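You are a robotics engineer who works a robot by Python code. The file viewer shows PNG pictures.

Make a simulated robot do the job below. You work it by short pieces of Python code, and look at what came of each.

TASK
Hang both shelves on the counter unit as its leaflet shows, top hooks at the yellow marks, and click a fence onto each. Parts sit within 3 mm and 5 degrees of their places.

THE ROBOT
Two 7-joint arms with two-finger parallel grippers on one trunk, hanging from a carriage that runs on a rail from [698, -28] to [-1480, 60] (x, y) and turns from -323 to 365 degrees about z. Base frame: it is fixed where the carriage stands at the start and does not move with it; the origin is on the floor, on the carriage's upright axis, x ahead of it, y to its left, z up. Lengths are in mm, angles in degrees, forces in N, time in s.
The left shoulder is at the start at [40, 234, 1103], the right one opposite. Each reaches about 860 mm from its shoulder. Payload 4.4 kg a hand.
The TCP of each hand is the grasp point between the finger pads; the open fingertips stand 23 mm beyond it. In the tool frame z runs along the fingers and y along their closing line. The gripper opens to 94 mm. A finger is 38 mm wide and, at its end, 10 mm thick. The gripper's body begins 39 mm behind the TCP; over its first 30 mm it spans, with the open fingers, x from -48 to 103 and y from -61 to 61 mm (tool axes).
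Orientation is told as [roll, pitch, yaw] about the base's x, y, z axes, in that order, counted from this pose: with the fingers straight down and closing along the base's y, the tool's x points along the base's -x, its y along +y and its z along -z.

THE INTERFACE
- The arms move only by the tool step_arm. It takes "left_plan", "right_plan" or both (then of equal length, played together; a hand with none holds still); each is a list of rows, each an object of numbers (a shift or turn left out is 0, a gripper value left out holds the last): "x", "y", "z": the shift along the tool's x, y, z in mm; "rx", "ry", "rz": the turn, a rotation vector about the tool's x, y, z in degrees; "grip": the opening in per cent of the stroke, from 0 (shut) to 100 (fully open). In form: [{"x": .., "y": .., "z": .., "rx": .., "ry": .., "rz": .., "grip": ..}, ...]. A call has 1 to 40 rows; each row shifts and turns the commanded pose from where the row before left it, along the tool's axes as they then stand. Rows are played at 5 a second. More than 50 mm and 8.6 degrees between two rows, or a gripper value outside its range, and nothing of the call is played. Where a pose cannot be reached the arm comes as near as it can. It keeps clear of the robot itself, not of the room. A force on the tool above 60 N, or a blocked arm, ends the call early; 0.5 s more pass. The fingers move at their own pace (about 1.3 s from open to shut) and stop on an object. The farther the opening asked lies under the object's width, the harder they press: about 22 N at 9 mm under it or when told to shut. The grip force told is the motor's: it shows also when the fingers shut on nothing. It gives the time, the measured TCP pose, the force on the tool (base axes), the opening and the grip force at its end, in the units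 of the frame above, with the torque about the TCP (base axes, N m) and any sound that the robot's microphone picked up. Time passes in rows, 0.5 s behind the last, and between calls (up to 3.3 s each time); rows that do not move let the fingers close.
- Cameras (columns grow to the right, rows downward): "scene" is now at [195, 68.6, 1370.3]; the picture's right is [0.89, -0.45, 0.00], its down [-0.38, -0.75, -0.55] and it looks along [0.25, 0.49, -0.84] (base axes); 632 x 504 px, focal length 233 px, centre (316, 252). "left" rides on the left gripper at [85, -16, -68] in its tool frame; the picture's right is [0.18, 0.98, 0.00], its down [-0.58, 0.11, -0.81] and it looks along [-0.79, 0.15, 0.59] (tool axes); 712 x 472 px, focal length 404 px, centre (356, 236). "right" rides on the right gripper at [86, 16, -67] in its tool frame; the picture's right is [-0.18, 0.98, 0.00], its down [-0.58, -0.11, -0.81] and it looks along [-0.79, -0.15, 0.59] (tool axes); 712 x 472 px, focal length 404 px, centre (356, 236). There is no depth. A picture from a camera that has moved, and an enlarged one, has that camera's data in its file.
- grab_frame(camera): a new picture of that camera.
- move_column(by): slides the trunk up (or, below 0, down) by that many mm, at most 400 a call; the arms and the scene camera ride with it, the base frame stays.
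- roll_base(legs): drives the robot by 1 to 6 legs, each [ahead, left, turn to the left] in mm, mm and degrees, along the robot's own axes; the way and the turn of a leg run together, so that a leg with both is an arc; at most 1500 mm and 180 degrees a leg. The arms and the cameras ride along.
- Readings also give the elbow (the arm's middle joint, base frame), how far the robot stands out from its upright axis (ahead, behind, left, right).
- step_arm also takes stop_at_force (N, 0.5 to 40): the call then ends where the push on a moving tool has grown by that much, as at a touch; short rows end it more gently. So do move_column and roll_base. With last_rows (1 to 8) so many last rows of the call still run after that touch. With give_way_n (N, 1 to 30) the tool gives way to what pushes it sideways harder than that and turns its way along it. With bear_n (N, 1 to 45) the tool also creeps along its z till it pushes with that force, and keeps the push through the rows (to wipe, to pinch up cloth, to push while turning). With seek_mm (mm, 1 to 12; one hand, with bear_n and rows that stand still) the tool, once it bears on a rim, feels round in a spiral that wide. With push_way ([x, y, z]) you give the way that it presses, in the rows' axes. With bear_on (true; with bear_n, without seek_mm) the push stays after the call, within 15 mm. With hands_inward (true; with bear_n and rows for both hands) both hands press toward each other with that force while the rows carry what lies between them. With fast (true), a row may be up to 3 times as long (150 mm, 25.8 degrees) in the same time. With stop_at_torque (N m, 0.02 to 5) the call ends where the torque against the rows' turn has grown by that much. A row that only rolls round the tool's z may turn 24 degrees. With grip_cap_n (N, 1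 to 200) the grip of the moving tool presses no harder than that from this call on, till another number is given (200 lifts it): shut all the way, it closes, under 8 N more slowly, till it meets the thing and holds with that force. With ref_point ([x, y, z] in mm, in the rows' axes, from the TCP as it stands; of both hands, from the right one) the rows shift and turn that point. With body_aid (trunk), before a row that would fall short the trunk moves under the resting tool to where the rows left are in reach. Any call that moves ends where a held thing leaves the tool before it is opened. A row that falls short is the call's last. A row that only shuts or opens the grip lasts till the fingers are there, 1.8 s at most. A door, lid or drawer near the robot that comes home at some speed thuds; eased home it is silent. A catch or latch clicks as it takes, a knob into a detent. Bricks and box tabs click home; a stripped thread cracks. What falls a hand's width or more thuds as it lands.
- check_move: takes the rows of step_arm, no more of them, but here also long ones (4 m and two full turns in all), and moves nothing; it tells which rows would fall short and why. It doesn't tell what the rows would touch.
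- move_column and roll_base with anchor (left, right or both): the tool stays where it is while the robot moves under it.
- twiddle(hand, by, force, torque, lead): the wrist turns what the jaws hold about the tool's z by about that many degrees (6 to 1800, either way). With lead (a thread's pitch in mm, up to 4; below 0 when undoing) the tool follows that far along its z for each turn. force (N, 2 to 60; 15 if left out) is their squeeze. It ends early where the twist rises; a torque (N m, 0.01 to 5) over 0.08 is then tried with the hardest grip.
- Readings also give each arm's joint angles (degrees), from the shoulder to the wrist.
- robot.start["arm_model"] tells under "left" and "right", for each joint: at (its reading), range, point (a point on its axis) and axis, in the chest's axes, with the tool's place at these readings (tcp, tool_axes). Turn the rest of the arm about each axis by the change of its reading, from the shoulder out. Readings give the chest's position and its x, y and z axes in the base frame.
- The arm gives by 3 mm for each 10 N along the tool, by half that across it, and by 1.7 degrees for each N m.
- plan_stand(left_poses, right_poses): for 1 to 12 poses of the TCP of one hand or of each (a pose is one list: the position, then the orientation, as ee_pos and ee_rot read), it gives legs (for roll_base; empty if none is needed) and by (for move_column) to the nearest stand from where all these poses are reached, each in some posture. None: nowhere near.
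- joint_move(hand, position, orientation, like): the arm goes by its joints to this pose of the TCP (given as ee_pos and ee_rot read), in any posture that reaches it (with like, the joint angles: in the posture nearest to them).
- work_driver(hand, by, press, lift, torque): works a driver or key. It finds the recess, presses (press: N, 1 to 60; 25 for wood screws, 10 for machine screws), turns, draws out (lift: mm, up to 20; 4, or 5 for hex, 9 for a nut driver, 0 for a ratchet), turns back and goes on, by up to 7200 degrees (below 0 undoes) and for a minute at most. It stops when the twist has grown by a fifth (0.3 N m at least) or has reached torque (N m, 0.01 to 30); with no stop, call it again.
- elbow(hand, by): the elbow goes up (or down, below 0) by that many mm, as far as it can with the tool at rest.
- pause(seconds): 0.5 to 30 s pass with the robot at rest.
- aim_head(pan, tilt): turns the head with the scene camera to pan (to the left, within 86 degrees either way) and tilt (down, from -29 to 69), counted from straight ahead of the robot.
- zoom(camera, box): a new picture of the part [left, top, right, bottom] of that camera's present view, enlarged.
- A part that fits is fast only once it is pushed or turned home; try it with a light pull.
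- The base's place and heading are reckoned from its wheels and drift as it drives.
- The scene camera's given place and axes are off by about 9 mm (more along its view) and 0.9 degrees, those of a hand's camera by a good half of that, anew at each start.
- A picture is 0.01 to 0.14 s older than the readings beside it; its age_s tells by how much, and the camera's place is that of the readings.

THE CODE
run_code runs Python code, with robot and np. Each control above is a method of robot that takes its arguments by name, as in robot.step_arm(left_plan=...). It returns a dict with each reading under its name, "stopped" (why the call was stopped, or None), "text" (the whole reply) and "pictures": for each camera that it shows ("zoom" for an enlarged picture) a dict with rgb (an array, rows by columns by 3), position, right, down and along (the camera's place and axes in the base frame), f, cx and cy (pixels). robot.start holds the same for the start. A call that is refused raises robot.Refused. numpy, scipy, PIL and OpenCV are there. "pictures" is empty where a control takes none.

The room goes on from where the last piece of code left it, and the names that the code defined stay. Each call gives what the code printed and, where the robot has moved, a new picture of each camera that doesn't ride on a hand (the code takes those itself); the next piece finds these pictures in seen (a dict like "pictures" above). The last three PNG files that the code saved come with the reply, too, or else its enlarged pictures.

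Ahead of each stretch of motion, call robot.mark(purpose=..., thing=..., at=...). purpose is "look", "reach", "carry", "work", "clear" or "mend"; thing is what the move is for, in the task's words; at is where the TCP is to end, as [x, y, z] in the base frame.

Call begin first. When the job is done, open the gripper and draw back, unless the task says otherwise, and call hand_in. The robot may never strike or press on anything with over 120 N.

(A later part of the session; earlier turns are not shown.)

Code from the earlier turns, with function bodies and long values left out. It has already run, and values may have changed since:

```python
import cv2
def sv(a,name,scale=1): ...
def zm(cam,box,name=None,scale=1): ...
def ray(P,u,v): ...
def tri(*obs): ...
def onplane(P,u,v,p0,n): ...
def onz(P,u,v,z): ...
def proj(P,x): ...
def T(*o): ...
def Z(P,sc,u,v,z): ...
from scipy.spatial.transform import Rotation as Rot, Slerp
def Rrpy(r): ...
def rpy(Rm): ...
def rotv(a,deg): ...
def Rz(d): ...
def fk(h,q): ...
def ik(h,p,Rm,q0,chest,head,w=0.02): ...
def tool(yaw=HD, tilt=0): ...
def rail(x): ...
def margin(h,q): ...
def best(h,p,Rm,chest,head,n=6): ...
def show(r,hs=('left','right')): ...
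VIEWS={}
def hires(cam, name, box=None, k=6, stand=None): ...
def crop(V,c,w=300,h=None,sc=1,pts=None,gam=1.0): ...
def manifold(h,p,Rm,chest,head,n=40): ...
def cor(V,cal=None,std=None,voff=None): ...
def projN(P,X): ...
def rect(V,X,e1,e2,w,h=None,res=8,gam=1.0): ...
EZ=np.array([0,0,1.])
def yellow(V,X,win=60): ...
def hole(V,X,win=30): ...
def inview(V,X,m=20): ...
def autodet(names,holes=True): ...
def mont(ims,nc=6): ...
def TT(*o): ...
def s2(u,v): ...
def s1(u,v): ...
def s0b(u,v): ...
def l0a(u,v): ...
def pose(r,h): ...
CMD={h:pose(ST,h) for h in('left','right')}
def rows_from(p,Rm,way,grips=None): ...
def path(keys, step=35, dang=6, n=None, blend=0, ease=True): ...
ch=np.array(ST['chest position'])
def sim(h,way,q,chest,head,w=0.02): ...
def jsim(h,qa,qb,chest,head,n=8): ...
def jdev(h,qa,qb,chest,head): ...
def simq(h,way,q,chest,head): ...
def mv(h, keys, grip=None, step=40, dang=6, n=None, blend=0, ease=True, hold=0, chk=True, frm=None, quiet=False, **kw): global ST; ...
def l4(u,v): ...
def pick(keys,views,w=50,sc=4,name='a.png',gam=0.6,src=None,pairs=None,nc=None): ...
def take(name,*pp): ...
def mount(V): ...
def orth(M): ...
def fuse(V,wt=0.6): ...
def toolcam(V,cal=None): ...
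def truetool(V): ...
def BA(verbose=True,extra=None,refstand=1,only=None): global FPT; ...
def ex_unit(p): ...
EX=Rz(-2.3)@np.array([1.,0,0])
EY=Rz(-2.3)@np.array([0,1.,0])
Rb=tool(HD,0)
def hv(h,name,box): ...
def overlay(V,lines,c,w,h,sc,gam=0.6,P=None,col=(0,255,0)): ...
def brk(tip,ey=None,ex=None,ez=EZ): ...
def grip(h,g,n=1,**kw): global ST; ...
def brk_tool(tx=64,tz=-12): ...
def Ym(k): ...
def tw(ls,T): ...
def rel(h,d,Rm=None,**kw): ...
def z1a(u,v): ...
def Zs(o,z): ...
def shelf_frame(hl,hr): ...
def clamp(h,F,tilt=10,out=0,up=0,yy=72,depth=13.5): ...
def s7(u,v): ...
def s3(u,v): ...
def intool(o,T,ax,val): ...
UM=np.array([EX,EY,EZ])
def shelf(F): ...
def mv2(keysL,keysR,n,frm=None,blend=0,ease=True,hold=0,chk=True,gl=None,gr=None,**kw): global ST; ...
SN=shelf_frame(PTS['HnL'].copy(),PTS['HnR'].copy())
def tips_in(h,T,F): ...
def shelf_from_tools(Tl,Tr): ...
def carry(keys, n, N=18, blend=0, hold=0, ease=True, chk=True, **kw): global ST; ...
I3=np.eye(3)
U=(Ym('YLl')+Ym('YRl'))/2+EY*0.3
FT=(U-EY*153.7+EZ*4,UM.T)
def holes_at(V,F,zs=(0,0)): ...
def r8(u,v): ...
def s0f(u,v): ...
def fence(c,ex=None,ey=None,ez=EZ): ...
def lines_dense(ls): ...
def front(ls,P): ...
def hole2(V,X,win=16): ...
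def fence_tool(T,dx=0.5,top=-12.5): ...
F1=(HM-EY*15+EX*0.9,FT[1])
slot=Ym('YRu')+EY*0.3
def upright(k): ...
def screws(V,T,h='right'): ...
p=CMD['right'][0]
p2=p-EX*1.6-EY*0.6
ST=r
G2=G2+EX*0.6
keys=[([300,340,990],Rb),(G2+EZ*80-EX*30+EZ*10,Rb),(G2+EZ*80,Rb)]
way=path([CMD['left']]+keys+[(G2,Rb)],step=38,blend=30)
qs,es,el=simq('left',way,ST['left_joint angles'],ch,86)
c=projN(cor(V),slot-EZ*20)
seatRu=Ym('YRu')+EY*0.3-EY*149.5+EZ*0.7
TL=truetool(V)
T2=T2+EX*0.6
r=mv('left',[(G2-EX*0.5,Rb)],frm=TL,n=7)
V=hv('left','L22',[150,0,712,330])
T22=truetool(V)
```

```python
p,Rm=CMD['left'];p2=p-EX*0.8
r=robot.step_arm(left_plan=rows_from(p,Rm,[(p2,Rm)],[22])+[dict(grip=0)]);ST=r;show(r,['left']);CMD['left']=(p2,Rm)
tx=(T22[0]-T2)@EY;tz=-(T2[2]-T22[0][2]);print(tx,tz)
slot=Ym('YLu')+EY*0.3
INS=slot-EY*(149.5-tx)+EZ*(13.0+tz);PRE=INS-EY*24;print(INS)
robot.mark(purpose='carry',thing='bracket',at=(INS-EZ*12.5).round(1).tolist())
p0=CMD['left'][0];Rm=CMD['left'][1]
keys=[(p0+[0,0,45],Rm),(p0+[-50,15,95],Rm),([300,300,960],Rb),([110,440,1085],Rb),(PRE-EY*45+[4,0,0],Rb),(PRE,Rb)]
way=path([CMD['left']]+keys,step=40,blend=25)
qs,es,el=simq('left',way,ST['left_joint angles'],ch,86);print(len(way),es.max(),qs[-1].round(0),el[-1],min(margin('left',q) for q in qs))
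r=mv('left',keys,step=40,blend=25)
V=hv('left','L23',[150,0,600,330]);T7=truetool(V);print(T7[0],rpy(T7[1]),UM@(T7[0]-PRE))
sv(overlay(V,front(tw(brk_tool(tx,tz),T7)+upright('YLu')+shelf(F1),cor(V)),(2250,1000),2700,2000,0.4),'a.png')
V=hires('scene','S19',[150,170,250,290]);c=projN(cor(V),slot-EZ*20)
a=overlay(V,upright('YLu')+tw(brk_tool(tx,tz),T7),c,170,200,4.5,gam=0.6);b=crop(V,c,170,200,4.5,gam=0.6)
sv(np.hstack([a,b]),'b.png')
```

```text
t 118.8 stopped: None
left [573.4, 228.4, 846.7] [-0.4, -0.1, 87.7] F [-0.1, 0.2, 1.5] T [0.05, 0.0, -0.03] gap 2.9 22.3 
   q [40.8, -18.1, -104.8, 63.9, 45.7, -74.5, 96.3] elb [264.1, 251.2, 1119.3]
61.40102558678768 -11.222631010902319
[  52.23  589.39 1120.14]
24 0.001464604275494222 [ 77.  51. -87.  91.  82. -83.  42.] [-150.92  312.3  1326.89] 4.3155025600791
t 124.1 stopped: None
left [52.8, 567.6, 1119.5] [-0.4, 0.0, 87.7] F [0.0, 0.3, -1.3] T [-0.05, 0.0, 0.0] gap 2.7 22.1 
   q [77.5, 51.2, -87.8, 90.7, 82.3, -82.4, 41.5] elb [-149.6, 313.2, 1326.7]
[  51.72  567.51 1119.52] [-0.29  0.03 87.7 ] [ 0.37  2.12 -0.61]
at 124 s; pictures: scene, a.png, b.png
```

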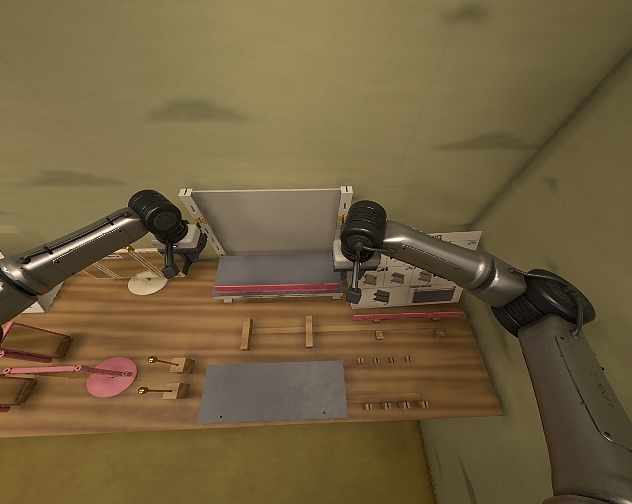

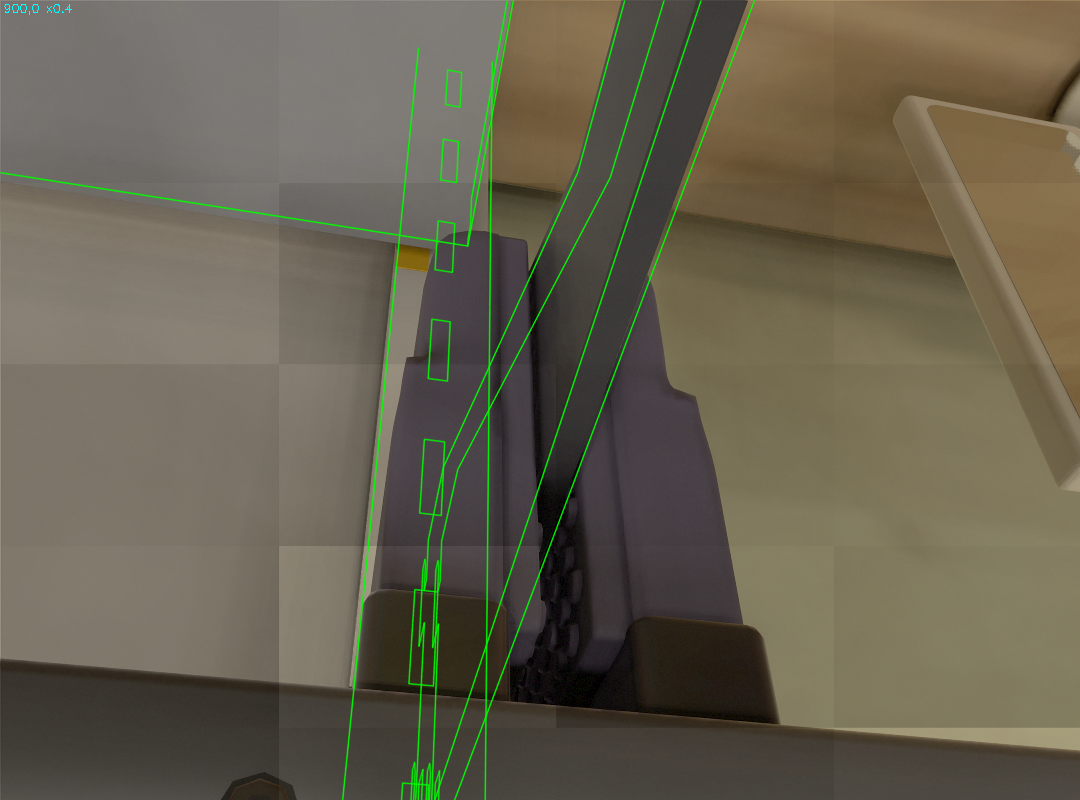

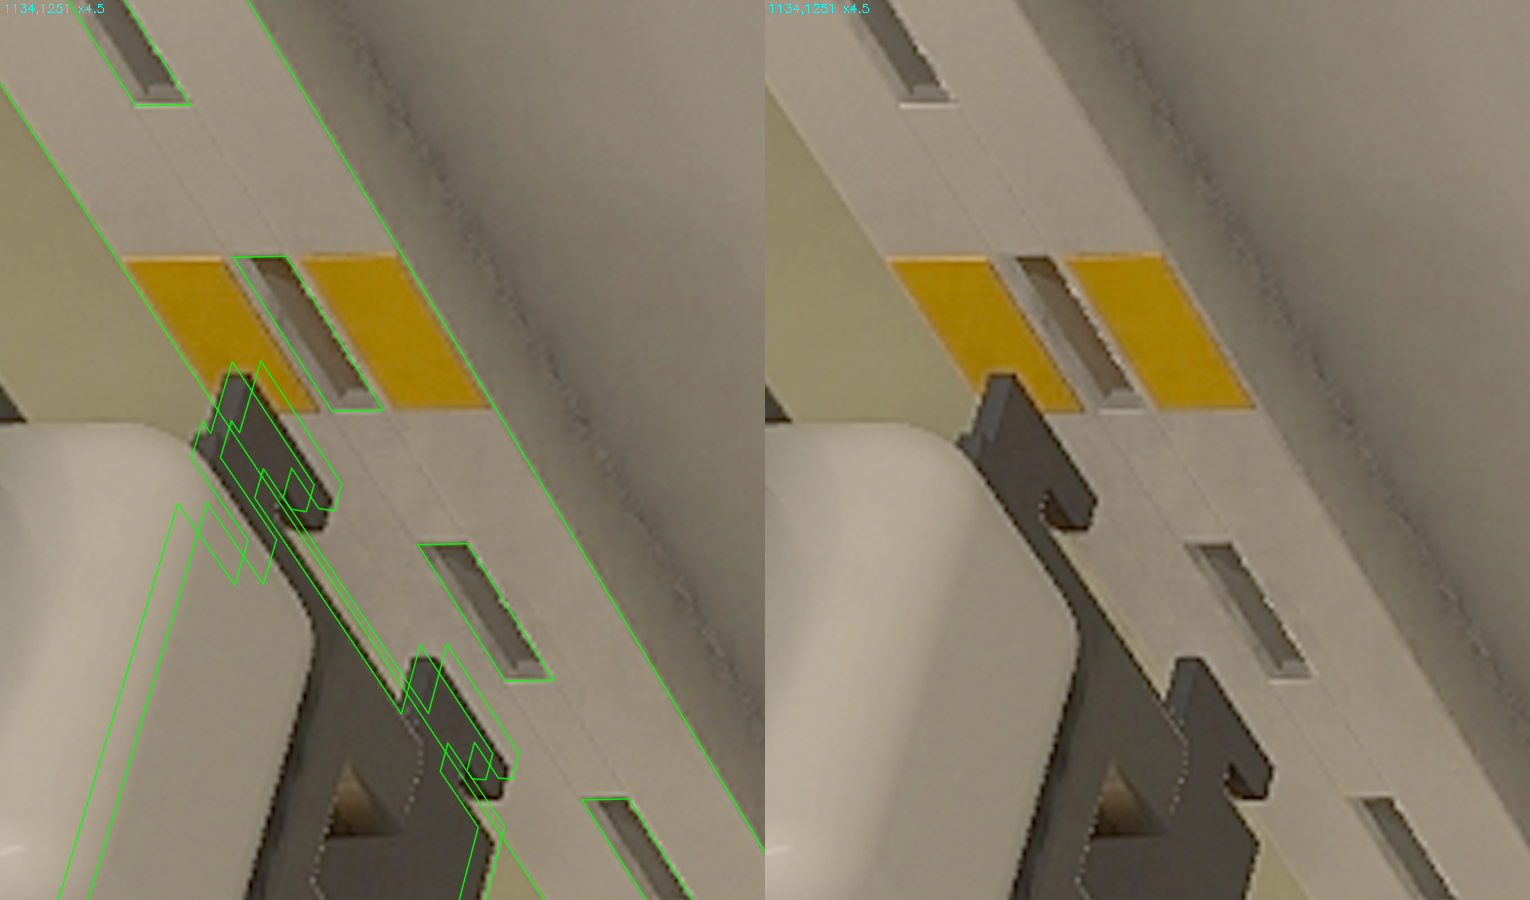

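```python
p=CMD['left'][0]
r=mv('left',[(p+EY*8+EZ*0.4,Rb),(p+EY*26.5+EZ*0.4,Rb)],step=3,ease=False,stop_at_force=5)
e=UM@(np.array(r['left_ee_pos'])-INS);print(e)
if e[1]>-2.0:
    robot.mark(purpose='work',thing='bracket',at=(INS-EZ*12.5).round(1).tolist())
    p=CMD['left'][0];CMD['left']=(p,Rb)
    r=mv('left',[(p-EZ*18+EY*0.3,Rb)],step=2,ease=False,stop_at_force=7)
    print(UM@(np.array(r['left_ee_pos'])-INS))
V=hires('scene','S20',[150,170,250,290]);c=projN(cor(V),slot-EZ*20)
seatLu=slot-EY*149.5+EZ*0.7
sv(overlay(V,brk(seatLu),c+[-40,110],260,400,2.6,gam=0.6),'a.png')
```

```text
t 126.6 stopped: stopped in row 9 (left hand): the force on the tool changed by as much as was asked; the commanded pose now lies on the row's line, as far along as the tool got
left [51.0, 590.9, 1121.0] [-0.3, 0.0, 87.4] F [1.8, 0.0, -0.2] T [-0.03, 0.05, -0.2] gap 2.7 21.6 
   q [77.7, 48.5, -87.1, 85.0, 82.6, -82.8, 38.2] elb [-134.2, 325.0, 1325.3]
[-1.29  1.46  0.86]
t 128.9 stopped: stopped in row 9 (left hand): the force on the tool changed by as much as was asked; the commanded pose now lies on the row's line, as far along as the tool got
left [52.6, 590.6, 1107.3] [-0.2, 0.0, 87.3] F [1.9, -2.5, -1.5] T [-0.06, 0.04, -0.09] gap 2.7 22.1 
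   q [76.5, 48.2, -87.2, 84.3, 81.9, -81.7, 37.8] elb [-135.7, 328.0, 1322.9]
[  0.32   1.22 -12.84]
at 129 s; pictures: scene, a.png
```

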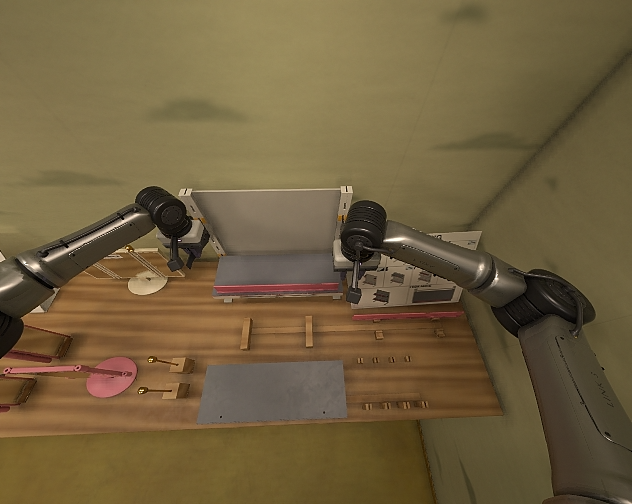

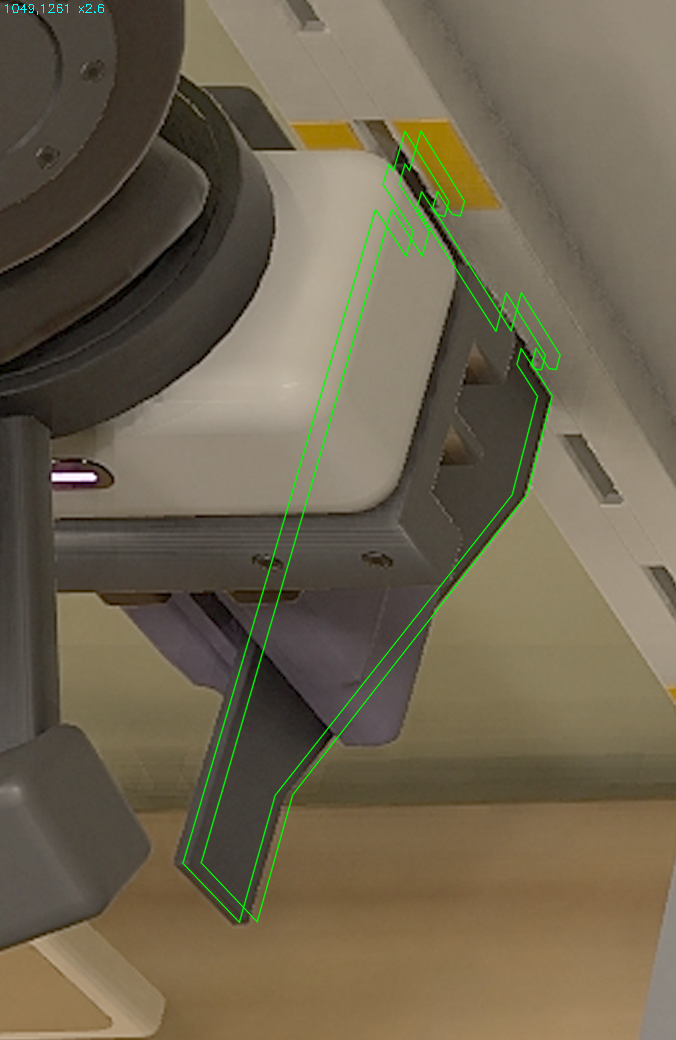

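```python
robot.mark(purpose='clear',thing='bracket',at=[55,470,1150])
p=CMD['left'][0];p2=p+EX*0.9-EY*0.5;R2=Rz(0.2)@Rb
r=robot.step_arm(left_plan=rows_from(p,Rb,[(p2,R2),(p2,R2)],[None,None])+[dict(grip=30)]);ST=r;show(r,['left']);CMD['left']=(p2,R2)
WL=clamp('left',SN,tilt=11,out=5,up=85);WR=clamp('right',SN,tilt=11,out=5,up=85)
GL=clamp('left',SN,tilt=11,out=4);GR=clamp('right',SN,tilt=11,out=4)
kl=[(p2+EZ*50-EY*30,Rb),([58,470,1150],Rb),WL];kr=[WR]
def segd(a,b,p): t=np.clip((p-a)@(b-a)/((b-a)@(b-a)),0,1);return np.linalg.norm(a+t*(b-a)-p)
KN=[np.array([-57,328,990.]),np.array([-62,259,990.])]
QS={}
for h,ks,G in(('left',kl,GL),('right',kr,GR)):
    way=path([CMD[h]]+ks+[G],step=35,blend=18)
    qs,es,el=simq(h,way,ST[h+'_joint angles'],ch,86);QS[h]=qs[-1]
    wr=way[-1][0]-way[-1][1][:,2]*162
    print(h,len(way),es.max(),qs[-1].round(0),'elbow x',el[:,0].min().round(),el[:,0].max().round(),el[-1].round(),min(margin(h,q) for q in qs),[round(segd(el[-1],wr,k)) for k in KN])
FU=(FT[0]+EZ*201-EY*1.7,FT[1])
for h in('left','right'):
    G=clamp(h,SN,tilt=11);E=clamp(h,FU,tilt=11)
    way=path([G,(G[0]+EZ*35,G[1]),(E[0]-EY*170+EZ*28,E[1]),(E[0]+EZ*24,E[1]),E],step=35,blend=18)
    qs,es,el=simq(h,way,QS[h],ch,86);print(h,es.max(),qs[-1].round(0),el[:,0].min().round(),el[:,0].max().round(),min(margin(h,q) for q in qs),np.abs(qs[:,5]).max(),qs[:,3].max())
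```

```text
t 130.0 stopped: None
left [51.8, 591.3, 1108.1] [-0.4, 0.0, 87.5] F [0.5, 0.2, -0.3] T [0.0, 0.0, -0.01] gap 28.3 0.0 
   q [76.5, 48.0, -87.1, 84.0, 82.0, -81.8, 37.9] elb [-132.3, 324.2, 1320.5]
left 20 0.001479471912052941 [  38.   62. -104.  113.   37.  -41.   74.] elbow x -232.0 -135.0 [-205.  182. 1221.] 15.086820144247923 [113, 73]
right 16 0.0008175938500323709 [  31.   32.  -93.  109. -149.   67.  -97.] elbow x 751.0 774.0 [ 755.  167. 1095.] 14.325048195469236 [515, 511]
left 0.0013886235529308435 [ 77.  48. -84.  85.  91. -79.  37.] -230.0 -133.0 14.944905799844804 81.31725981711025 129.0550942001552
right 0.0014733333792070755 [  70.   20.  -70.   78. -105.   89. -128.] 695.0 771.0 15.506830556812673 94.32647503338087 123.87793690721038
at 130 s; pictures: scene
```

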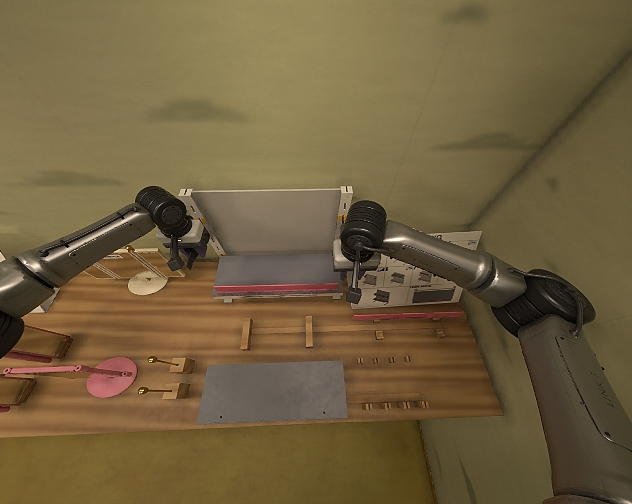

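```python
robot.mark(purpose='reach',thing='shelf',at=GR[0].round(1).tolist())
n=17
r=mv2(kl,kr,n=n,blend=18,gl=[30]*5+[100]*(n-5),gr=100)
VL=hv('left','L24',[0,0,712,330]);VR=hv('right','R21',[0,0,712,330])
a=overlay(VL,front(shelf(SN),cor(VL)),(2136,1000),4272,2000,0.28);b=overlay(VR,front(shelf(SN),cor(VR)),(2136,1000),4272,2000,0.28);sv(np.vstack([a,b]),'a.png')
V=hires('scene','S21',[[90,320,240,440],[170,180,380,310]])
sv(crop(V,(990,2280),900,720,1.3,gam=0.7),'b.png')
sv(overlay(V,brk(seatLu)+brk(seatRu),(1650,1480),1260,760,1.1),'c.png')
```

```text
t 133.7 stopped: None
left [56.9, 243.2, 925.6] [-11.0, 0.1, 87.3] F [1.0, 0.0, -0.1] T [0.03, 0.04, 0.01] gap 93.9 0.0 
   q [44.0, 71.3, -102.0, 127.7, 42.4, -49.3, 72.0] elb [-232.9, 166.0, 1268.1]
right [416.9, 229.0, 924.1] [11.1, -0.2, 87.6] F [-1.1, -0.4, -0.3] T [0.0, 0.0, 0.03] gap 93.9 0.2 
   q [36.0, 34.5, -91.4, 123.4, -144.8, 77.3, -91.4] elb [771.5, 185.6, 1116.1]
at 134 s; pictures: scene, a.png, b.png, c.png
```

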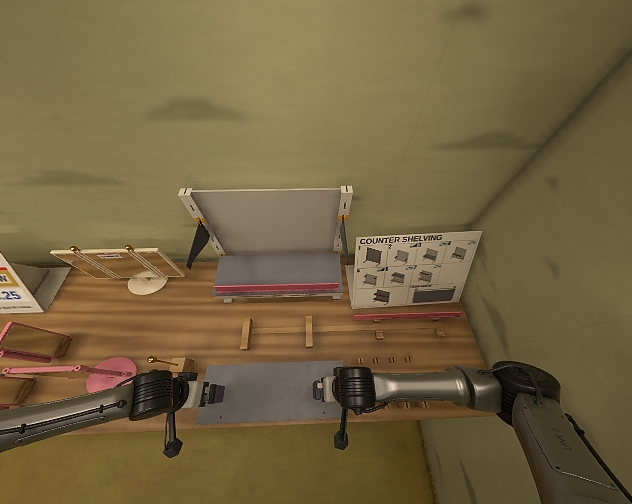

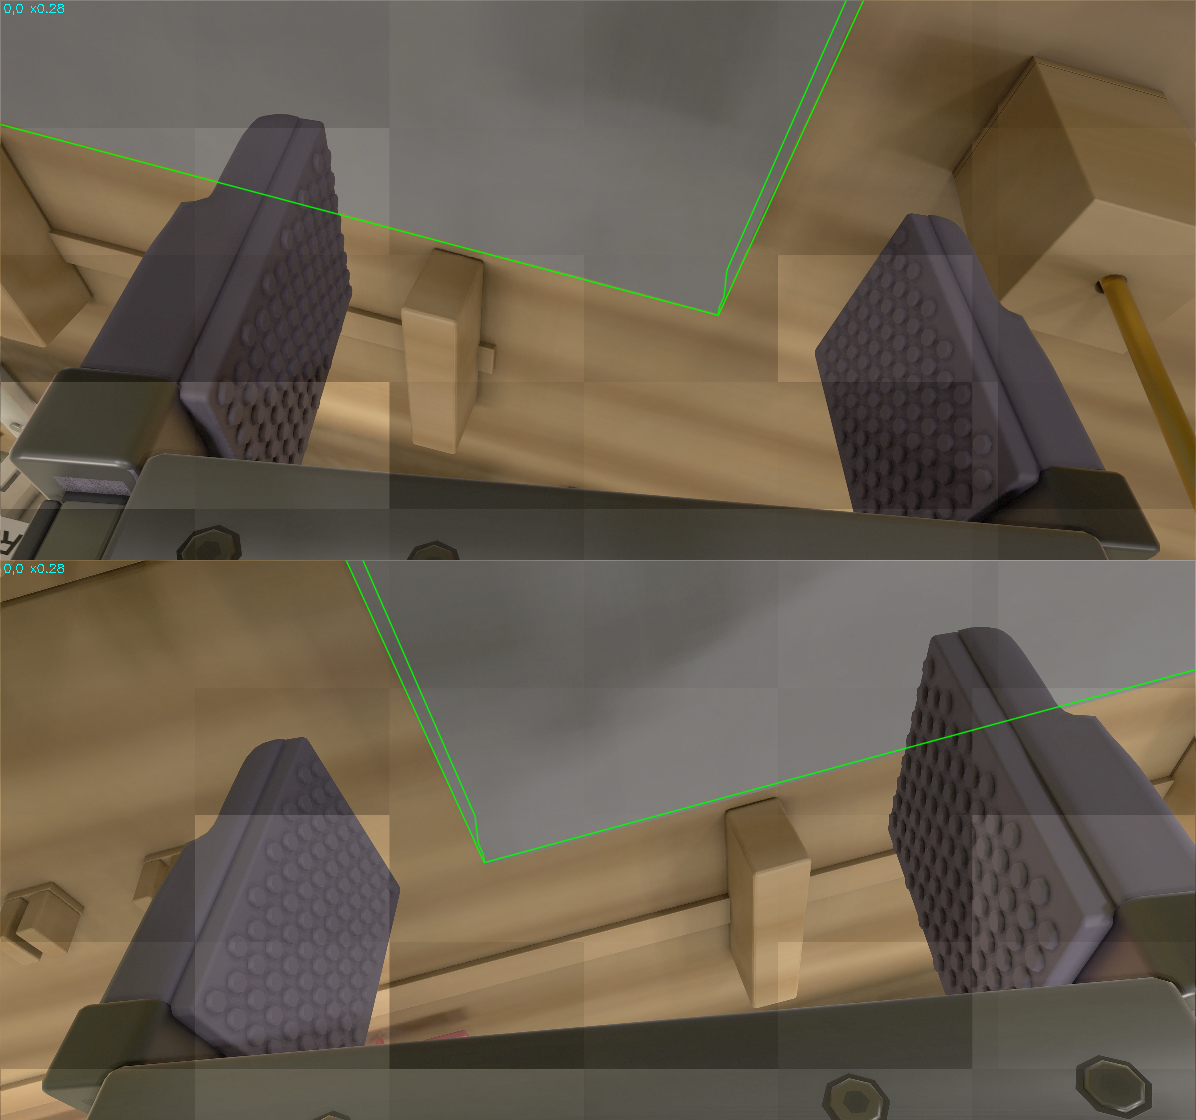

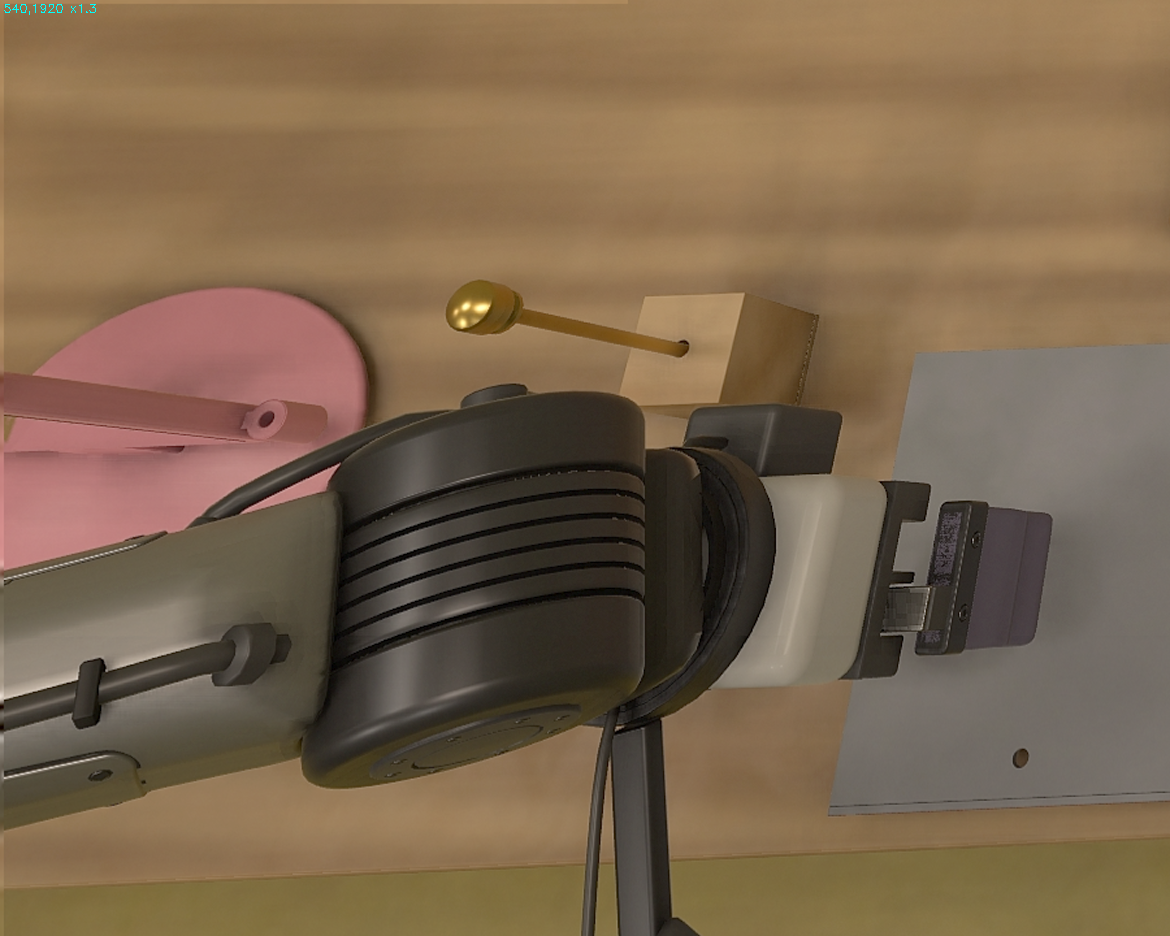

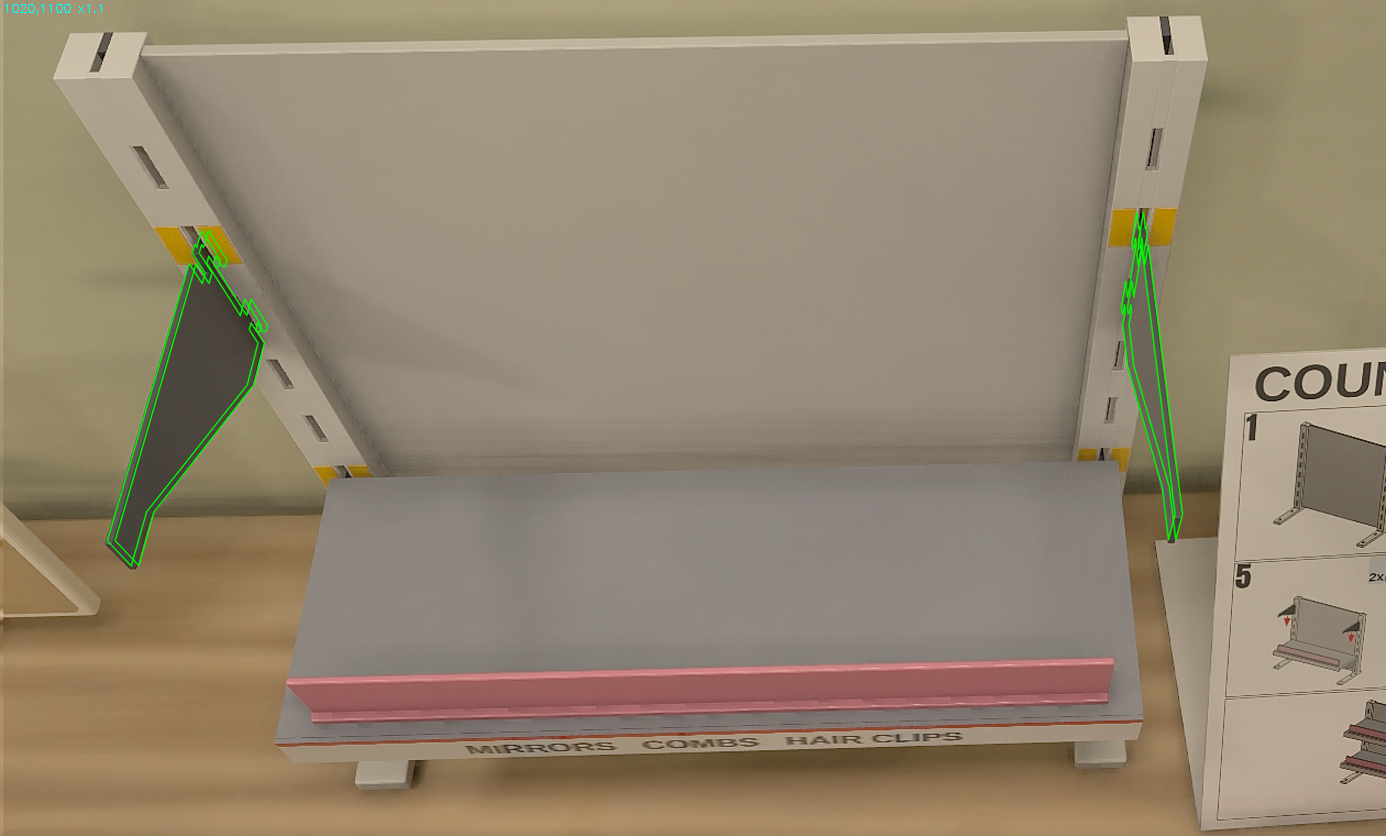

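```python
q,e,pts=ik('left',*GL,np.array(ST['left_joint angles']),ch,86);print(q,pts[3],pts[4],pts[5])
ax=(pts[4]-pts[5])/np.linalg.norm(pts[4]-pts[5]);print('axis',ax,[segd(pts[5],pts[5]+ax*220,k) for k in KN],[(k-pts[5])@ax for k in KN])
q0,e,p0_=ik('left',*pose(ST,'left'),np.array(ST['left_joint angles']),ch,86)
P=cor(VIEWS['S21']);a0=(p0_[4]-p0_[5])/np.linalg.norm(p0_[4]-p0_[5])
for t in(50,80,110):
    X=p0_[5]+a0*t;u=projN(P,X);print(t,((u-[540,1920])*1.3).round(),'px per mm',1.3*np.linalg.norm(projN(P,X+[0,1,0])-u).round(2))
V=VIEWS['S7']
for dq in(-25,-45):
    qq=q.copy();qq[0]+=dq;q2,e,pp=ik('left',*GL,qq+[0,0,-dq*1.2,0,0,0,0],ch,86,w=0.05);a2=(pp[4]-pp[5])/np.linalg.norm(pp[4]-pp[5]);print(q2.round(),pp[3].round(),[round(segd(pp[5],pp[5]+a2*220,k)) for k in KN])
for dq in(15,30):
    qq=q.copy();qq[0]+=dq;q2,e,pp=ik('left',*GL,qq+[0,0,-dq*1.2,0,0,0,0],ch,86,w=0.05);a2=(pp[4]-pp[5])/np.linalg.norm(pp[4]-pp[5]);print(q2.round(),pp[3].round(),[round(segd(pp[5],pp[5]+a2*220,k)) for k in KN])
```

```text
[  37.52   62.47 -102.9   113.02   37.48  -41.58   73.47] [-205.18  180.2  1220.21] [-143.61  210.34 1135.75] [  27.8   245.27 1000.13]
axis [-0.77 -0.16  0.61] [np.float64(109.47051960283987), np.float64(67.92163516962071)] [np.float64(46.40860979758196), np.float64(61.16997696851746)]
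50 [246. 637.] px per mm 4.979
80 [ 84. 676.] px per mm 5.278
110 [-92. 719.] px per mm 5.6160000000000005
[ 17.  62. -77. 113.  40. -48.  62.] [-209.  129. 1194.] [114, 68]
[  2.  59. -57. 113.  41. -54.  53.] [-202.   86. 1170.] [117, 71]
[  48.   61. -117.  113.   35.  -38.   81.] [-198.  210. 1234.] [107, 69]
[  57.   58. -128.  113.   31.  -35.   89.] [-187.  236. 1246.] [105, 71]
at 134 s; pictures: none, as the robot has not moved
```

```python
TL=truetool(VIEWS['L24']);TR=truetool(VIEWS['R21']);print(TL[0],rpy(TL[1]),TR[0],rpy(TR[1]))
gl=clamp('left',SN,tilt=11,out=3);gr=clamp('right',SN,tilt=11,out=3)
r=mv2([gl],[gr],n=9,frm={'left':TL,'right':TR})
VL=hv('left','L25',[0,0,712,330]);VR=hv('right','R22',[0,0,712,330])
a=overlay(VL,front(shelf(SN),cor(VL)),(2136,1000),4272,2000,0.28);b=overlay(VR,front(shelf(SN),cor(VR)),(2136,1000),4272,2000,0.28);sv(np.vstack([a,b]),'a.png')
print(tips_in('left',truetool(VL),SN),tips_in('right',truetool(VR),SN))
```

```text
[ 56.63 242.98 925.41] [-11.09   0.05  87.3 ] [416.32 228.85 923.49] [11.09 -0.22 87.62]
t 136.0 stopped: None
left [58.9, 246.6, 843.3] [-11.2, 0.2, 87.8] F [0.3, 0.2, 0.5] T [0.02, 0.03, 0.0] gap 93.9 0.0 
   q [38.5, 62.4, -103.7, 113.2, 37.8, -41.4, 73.8] elb [-200.9, 184.8, 1221.8]
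right [417.4, 230.1, 842.2] [11.0, 0.1, 87.7] F [-0.8, -0.4, 0.2] T [0.01, -0.01, 0.0] gap 93.9 0.0 
   q [31.4, 31.9, -93.2, 109.2, -148.0, 66.6, -96.2] elb [754.4, 170.6, 1095.5]
[array([-221.15,   74.49,  -11.51]), array([-128.93,   74.75,    6.7 ])] [array([220.69,  72.28, -12.87]), array([128.44,  72.45,   5.19])]
at 136 s; pictures: scene, a.png
```

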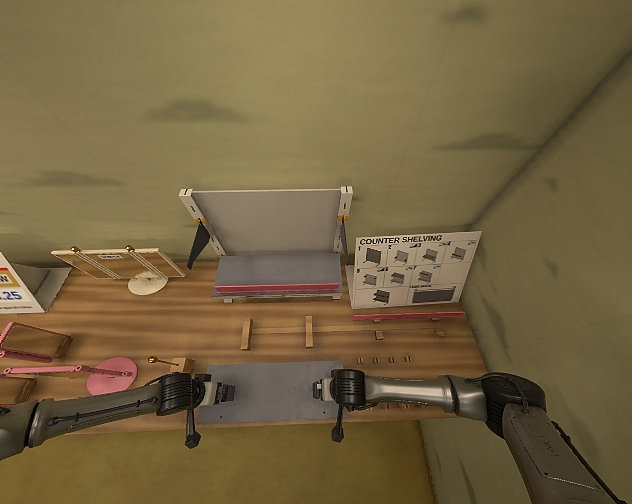

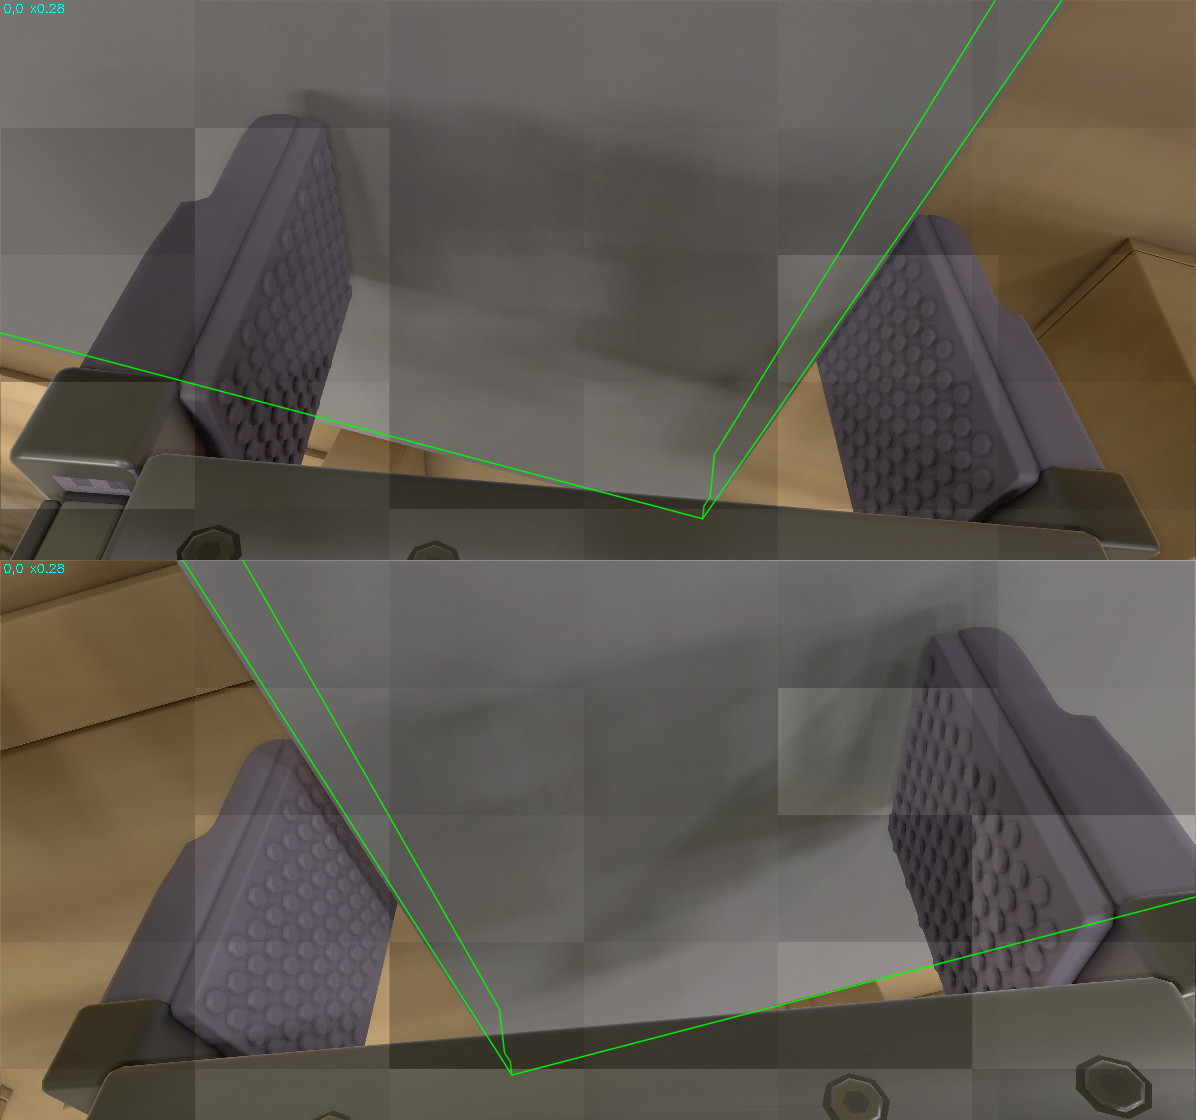

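```python
ex_,ey_=SN[1][:,0],SN[1][:,1]
r=mv2([(CMD['left'][0]+ex_*3-EZ*2-ey_*1.2,CMD['left'][1])],[(CMD['right'][0]-ex_*2.5-EZ*0.7,CMD['right'][1])],n=2,chk=False)
Cc=SN[0]+ey_*72
refp=(CMD['right'][1].T@(Cc-CMD['right'][0])).round(2).tolist()
r=robot.step_arm(left_plan=[{}]*6,right_plan=[{}]*6,bear_n=18,hands_inward=True,ref_point=refp);ST=r;show(r)
for h in('left','right'): CMD[h]=(np.array(ST[h+'_ee_pos']),CMD[h][1])
GRIP0={h:pose(r,h) for h in('left','right')}
print([tips_in(h,GRIP0[h],SN) for h in GRIP0])
```

```text
t 136.5 stopped: None
left [62.2, 245.0, 841.1] [-11.2, 0.2, 87.8] F [0.1, -0.5, 0.0] T [-0.01, 0.04, -0.01] gap 93.9 0.1 
   q [38.0, 62.0, -103.6, 112.9, 37.3, -41.5, 74.3] elb [-205.0, 181.1, 1219.2]
right [415.2, 231.3, 842.2] [11.0, 0.2, 87.7] F [-0.2, -0.2, -0.5] T [-0.03, -0.03, -0.01] gap 93.9 0.1 
   q [31.5, 31.7, -93.2, 109.1, -148.0, 66.7, -96.2] elb [753.4, 172.1, 1094.5]
t 138.0 stopped: None
left [64.6, 243.8, 839.5] [-9.5, 0.2, 87.7] F [-18.2, 1.3, -1.2] T [0.02, 0.51, -0.12] gap 94.0 0.3 
   q [37.7, 61.3, -103.2, 113.3, 36.1, -44.0, 75.5] elb [-201.2, 183.6, 1216.9]
right [413.6, 231.2, 840.9] [9.3, 0.2, 87.6] F [17.4, -0.6, 0.2] T [0.02, -0.5, 0.12] gap 94.3 0.5 
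   q [31.5, 30.6, -93.4, 108.5, -148.3, 68.7, -95.5] elb [749.1, 174.6, 1094.9]
[[array([-216.14,   71.93,  -14.  ]), array([-123.43,   72.  ,    1.52])], [array([218.31,  73.32, -12.45]), array([125.55,  73.52,   2.74])]]
at 138 s; pictures: scene
```

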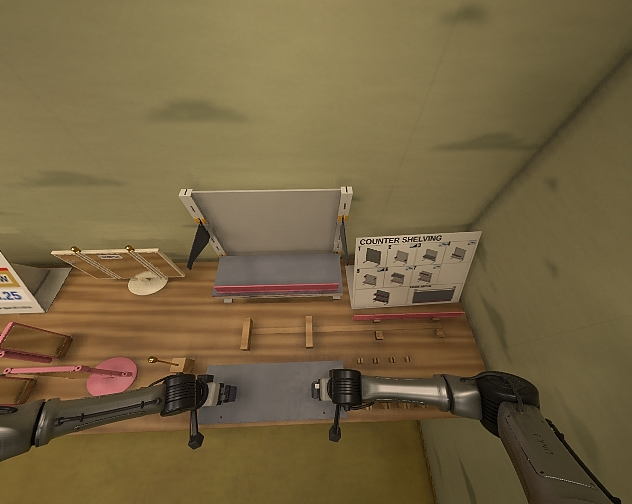

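```python
Cn=SN[0]+SN[1][:,1]*72+EX*1.0
FU=(U-EY*(152.7+2.5)+EZ*204.7,UM.T)
FH=(FU[0]-EY*6+EZ*24,FU[1])
Ct=FH[0]+EY*72;d=Ct-Cn+EZ*1.0;Q=FU[1]@SN[1].T;print(d,Rot.from_matrix(Q).as_rotvec(degrees=True))
robot.mark(purpose='carry',thing='shelf',at=clamp('right',FU,tilt=10)[0].round(1).tolist())
r=carry([([0,0,50],I3),(d-EY*175+EZ*10,Q),(d,Q)],n=27,blend=20,hold=1)
V=hires('scene','S22',[140,170,390,290])
sv(overlay(V,shelf(FH),(1590,1400),1500,680,0.92),'a.png')
zs=[ST[h+'_ee_pos'][2]-GRIP0[h][0][2]+SN[0][2]-FH[0][2] for h in('left','right')];print('height at the ends',zs)
ims=[]
for sg in(-1,1):
    dz=np.mean(zs)+sg*(zs[1]-zs[0])/2*150/176
    X=FH[0]+FH[1]@np.array([sg*150,15,dz]);g,im=hole2(V,X);ims.append(im);print(sg,UM@(g-X))
sv(mont(ims,2),'b.png')
im,G=rect(V,FH[0]+EY*76+EZ*np.mean(zs),EX,EY,480,200,res=2.8,gam=0.8)
for yy in(0,152.7): cv2.line(im,(0,int((100+76-yy)*2.8)),(1344,int((100+76-yy)*2.8)),(0,255,0),1)
sv(im,'c.png')
```

```text
[ 23.   343.1  325.03] [0.   0.   0.01]
t 144.0 stopped: None
left [86.7, 585.3, 1162.6] [-10.0, 0.1, 88.1] F [-18.7, 0.2, -3.1] T [0.05, 0.42, -0.2] gap 94.0 0.3 
   q [75.2, 48.2, -76.9, 87.4, 87.9, -85.2, 39.7] elb [-137.4, 325.9, 1321.7]
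right [435.5, 572.3, 1165.5] [10.0, 0.5, 87.6] F [18.5, -1.6, -2.5] T [-0.05, -0.44, 0.22] gap 94.3 0.8 
   q [72.3, 20.5, -70.8, 80.3, -102.6, 91.5, -125.4] elb [698.9, 350.6, 1283.9]
{'left': None, 'right': None}
height at the ends [np.float64(-0.9334319435911311), np.float64(0.5665680564090962)]
-1 [-1.09 -0.59  0.  ]
1 [-0.28  0.41  0.  ]
at 144 s; pictures: scene, a.png, b.png, c.png
```

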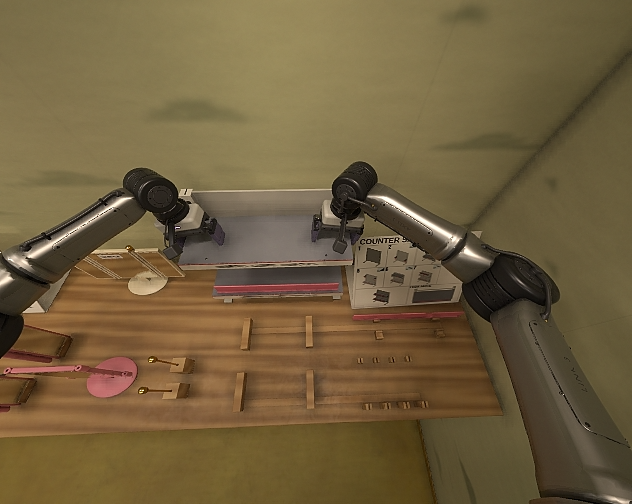

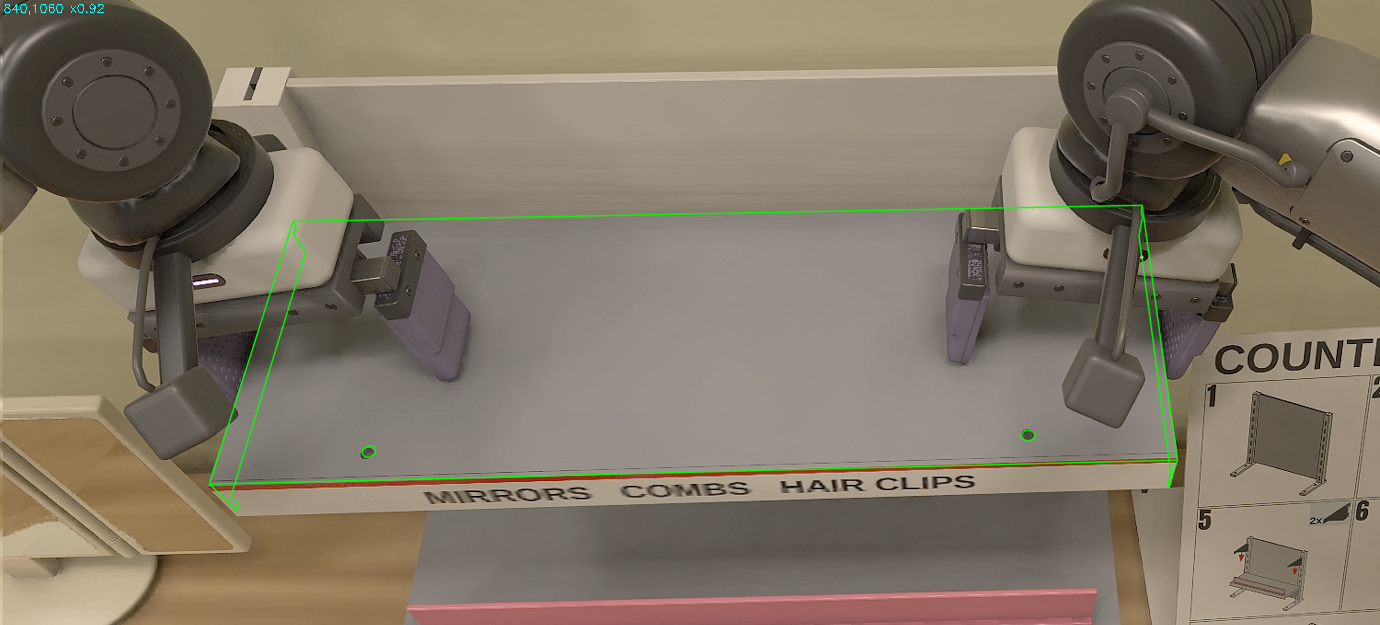

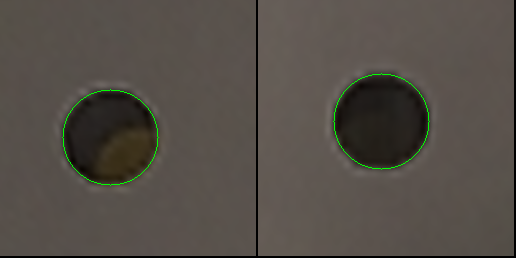

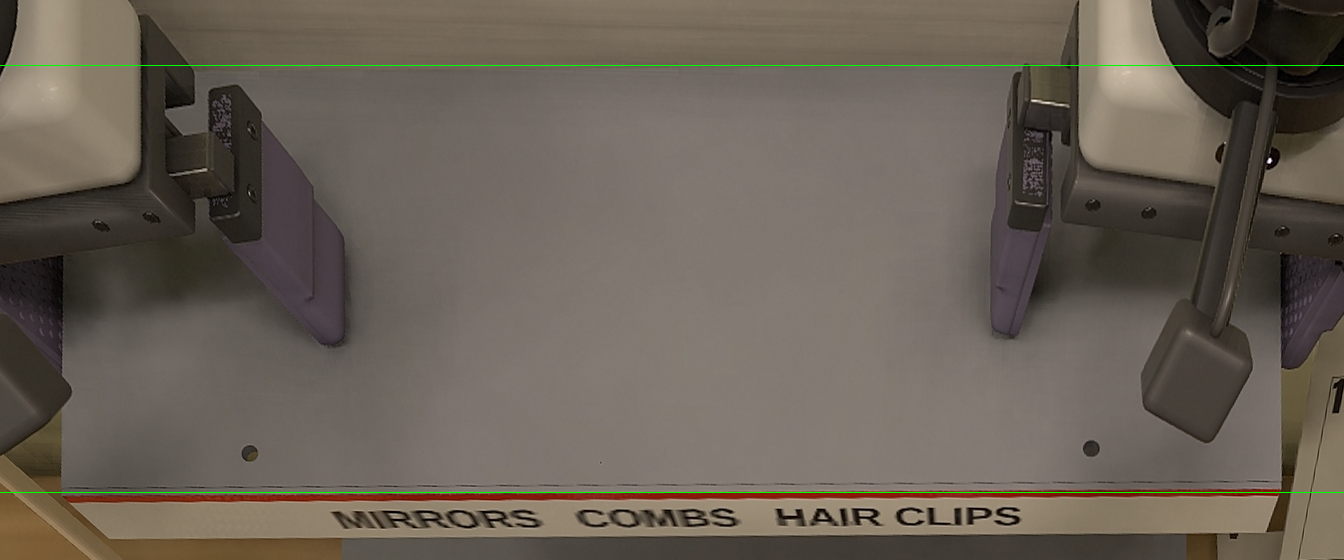

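```python
VL=hv('left','L26',[0,100,712,330]);VR=hv('right','R23',[0,100,712,330])
print([tips_in(h,truetool(V),FH)[0] for h,V in(('left',VL),('right',VR))],'at the grip',[tips_in(h,GRIP0[h],SN)[0] for h in GRIP0])
ims=[]
for V,x in((VL,-170),(VR,170)):
    im,G=rect(V,FH[0]+EY*152.7+EX*x,EX,EY,140,30,res=8,gam=0.7);cv2.line(im,(0,120),(1120,120),(0,255,0),1);ims.append(im)
for x in(-100,100):
    im,G=rect(VIEWS['S22'],FH[0]+EY*152.7+EX*x,EX,EY,140,14,res=8,gam=0.7);cv2.line(im,(0,56),(300,56),(0,255,0),1);cv2.line(im,(820,56),(1120,56),(0,255,0),1);ims.append(im)
sv(np.vstack(ims),'a.png')
```

```text
[array([-217.86,   70.01,  -15.03]), array([216.36,  71.63, -12.28])] at the grip [array([-216.14,   71.93,  -14.  ]), array([218.31,  73.32, -12.45])]
at 144 s; pictures: a.png
```

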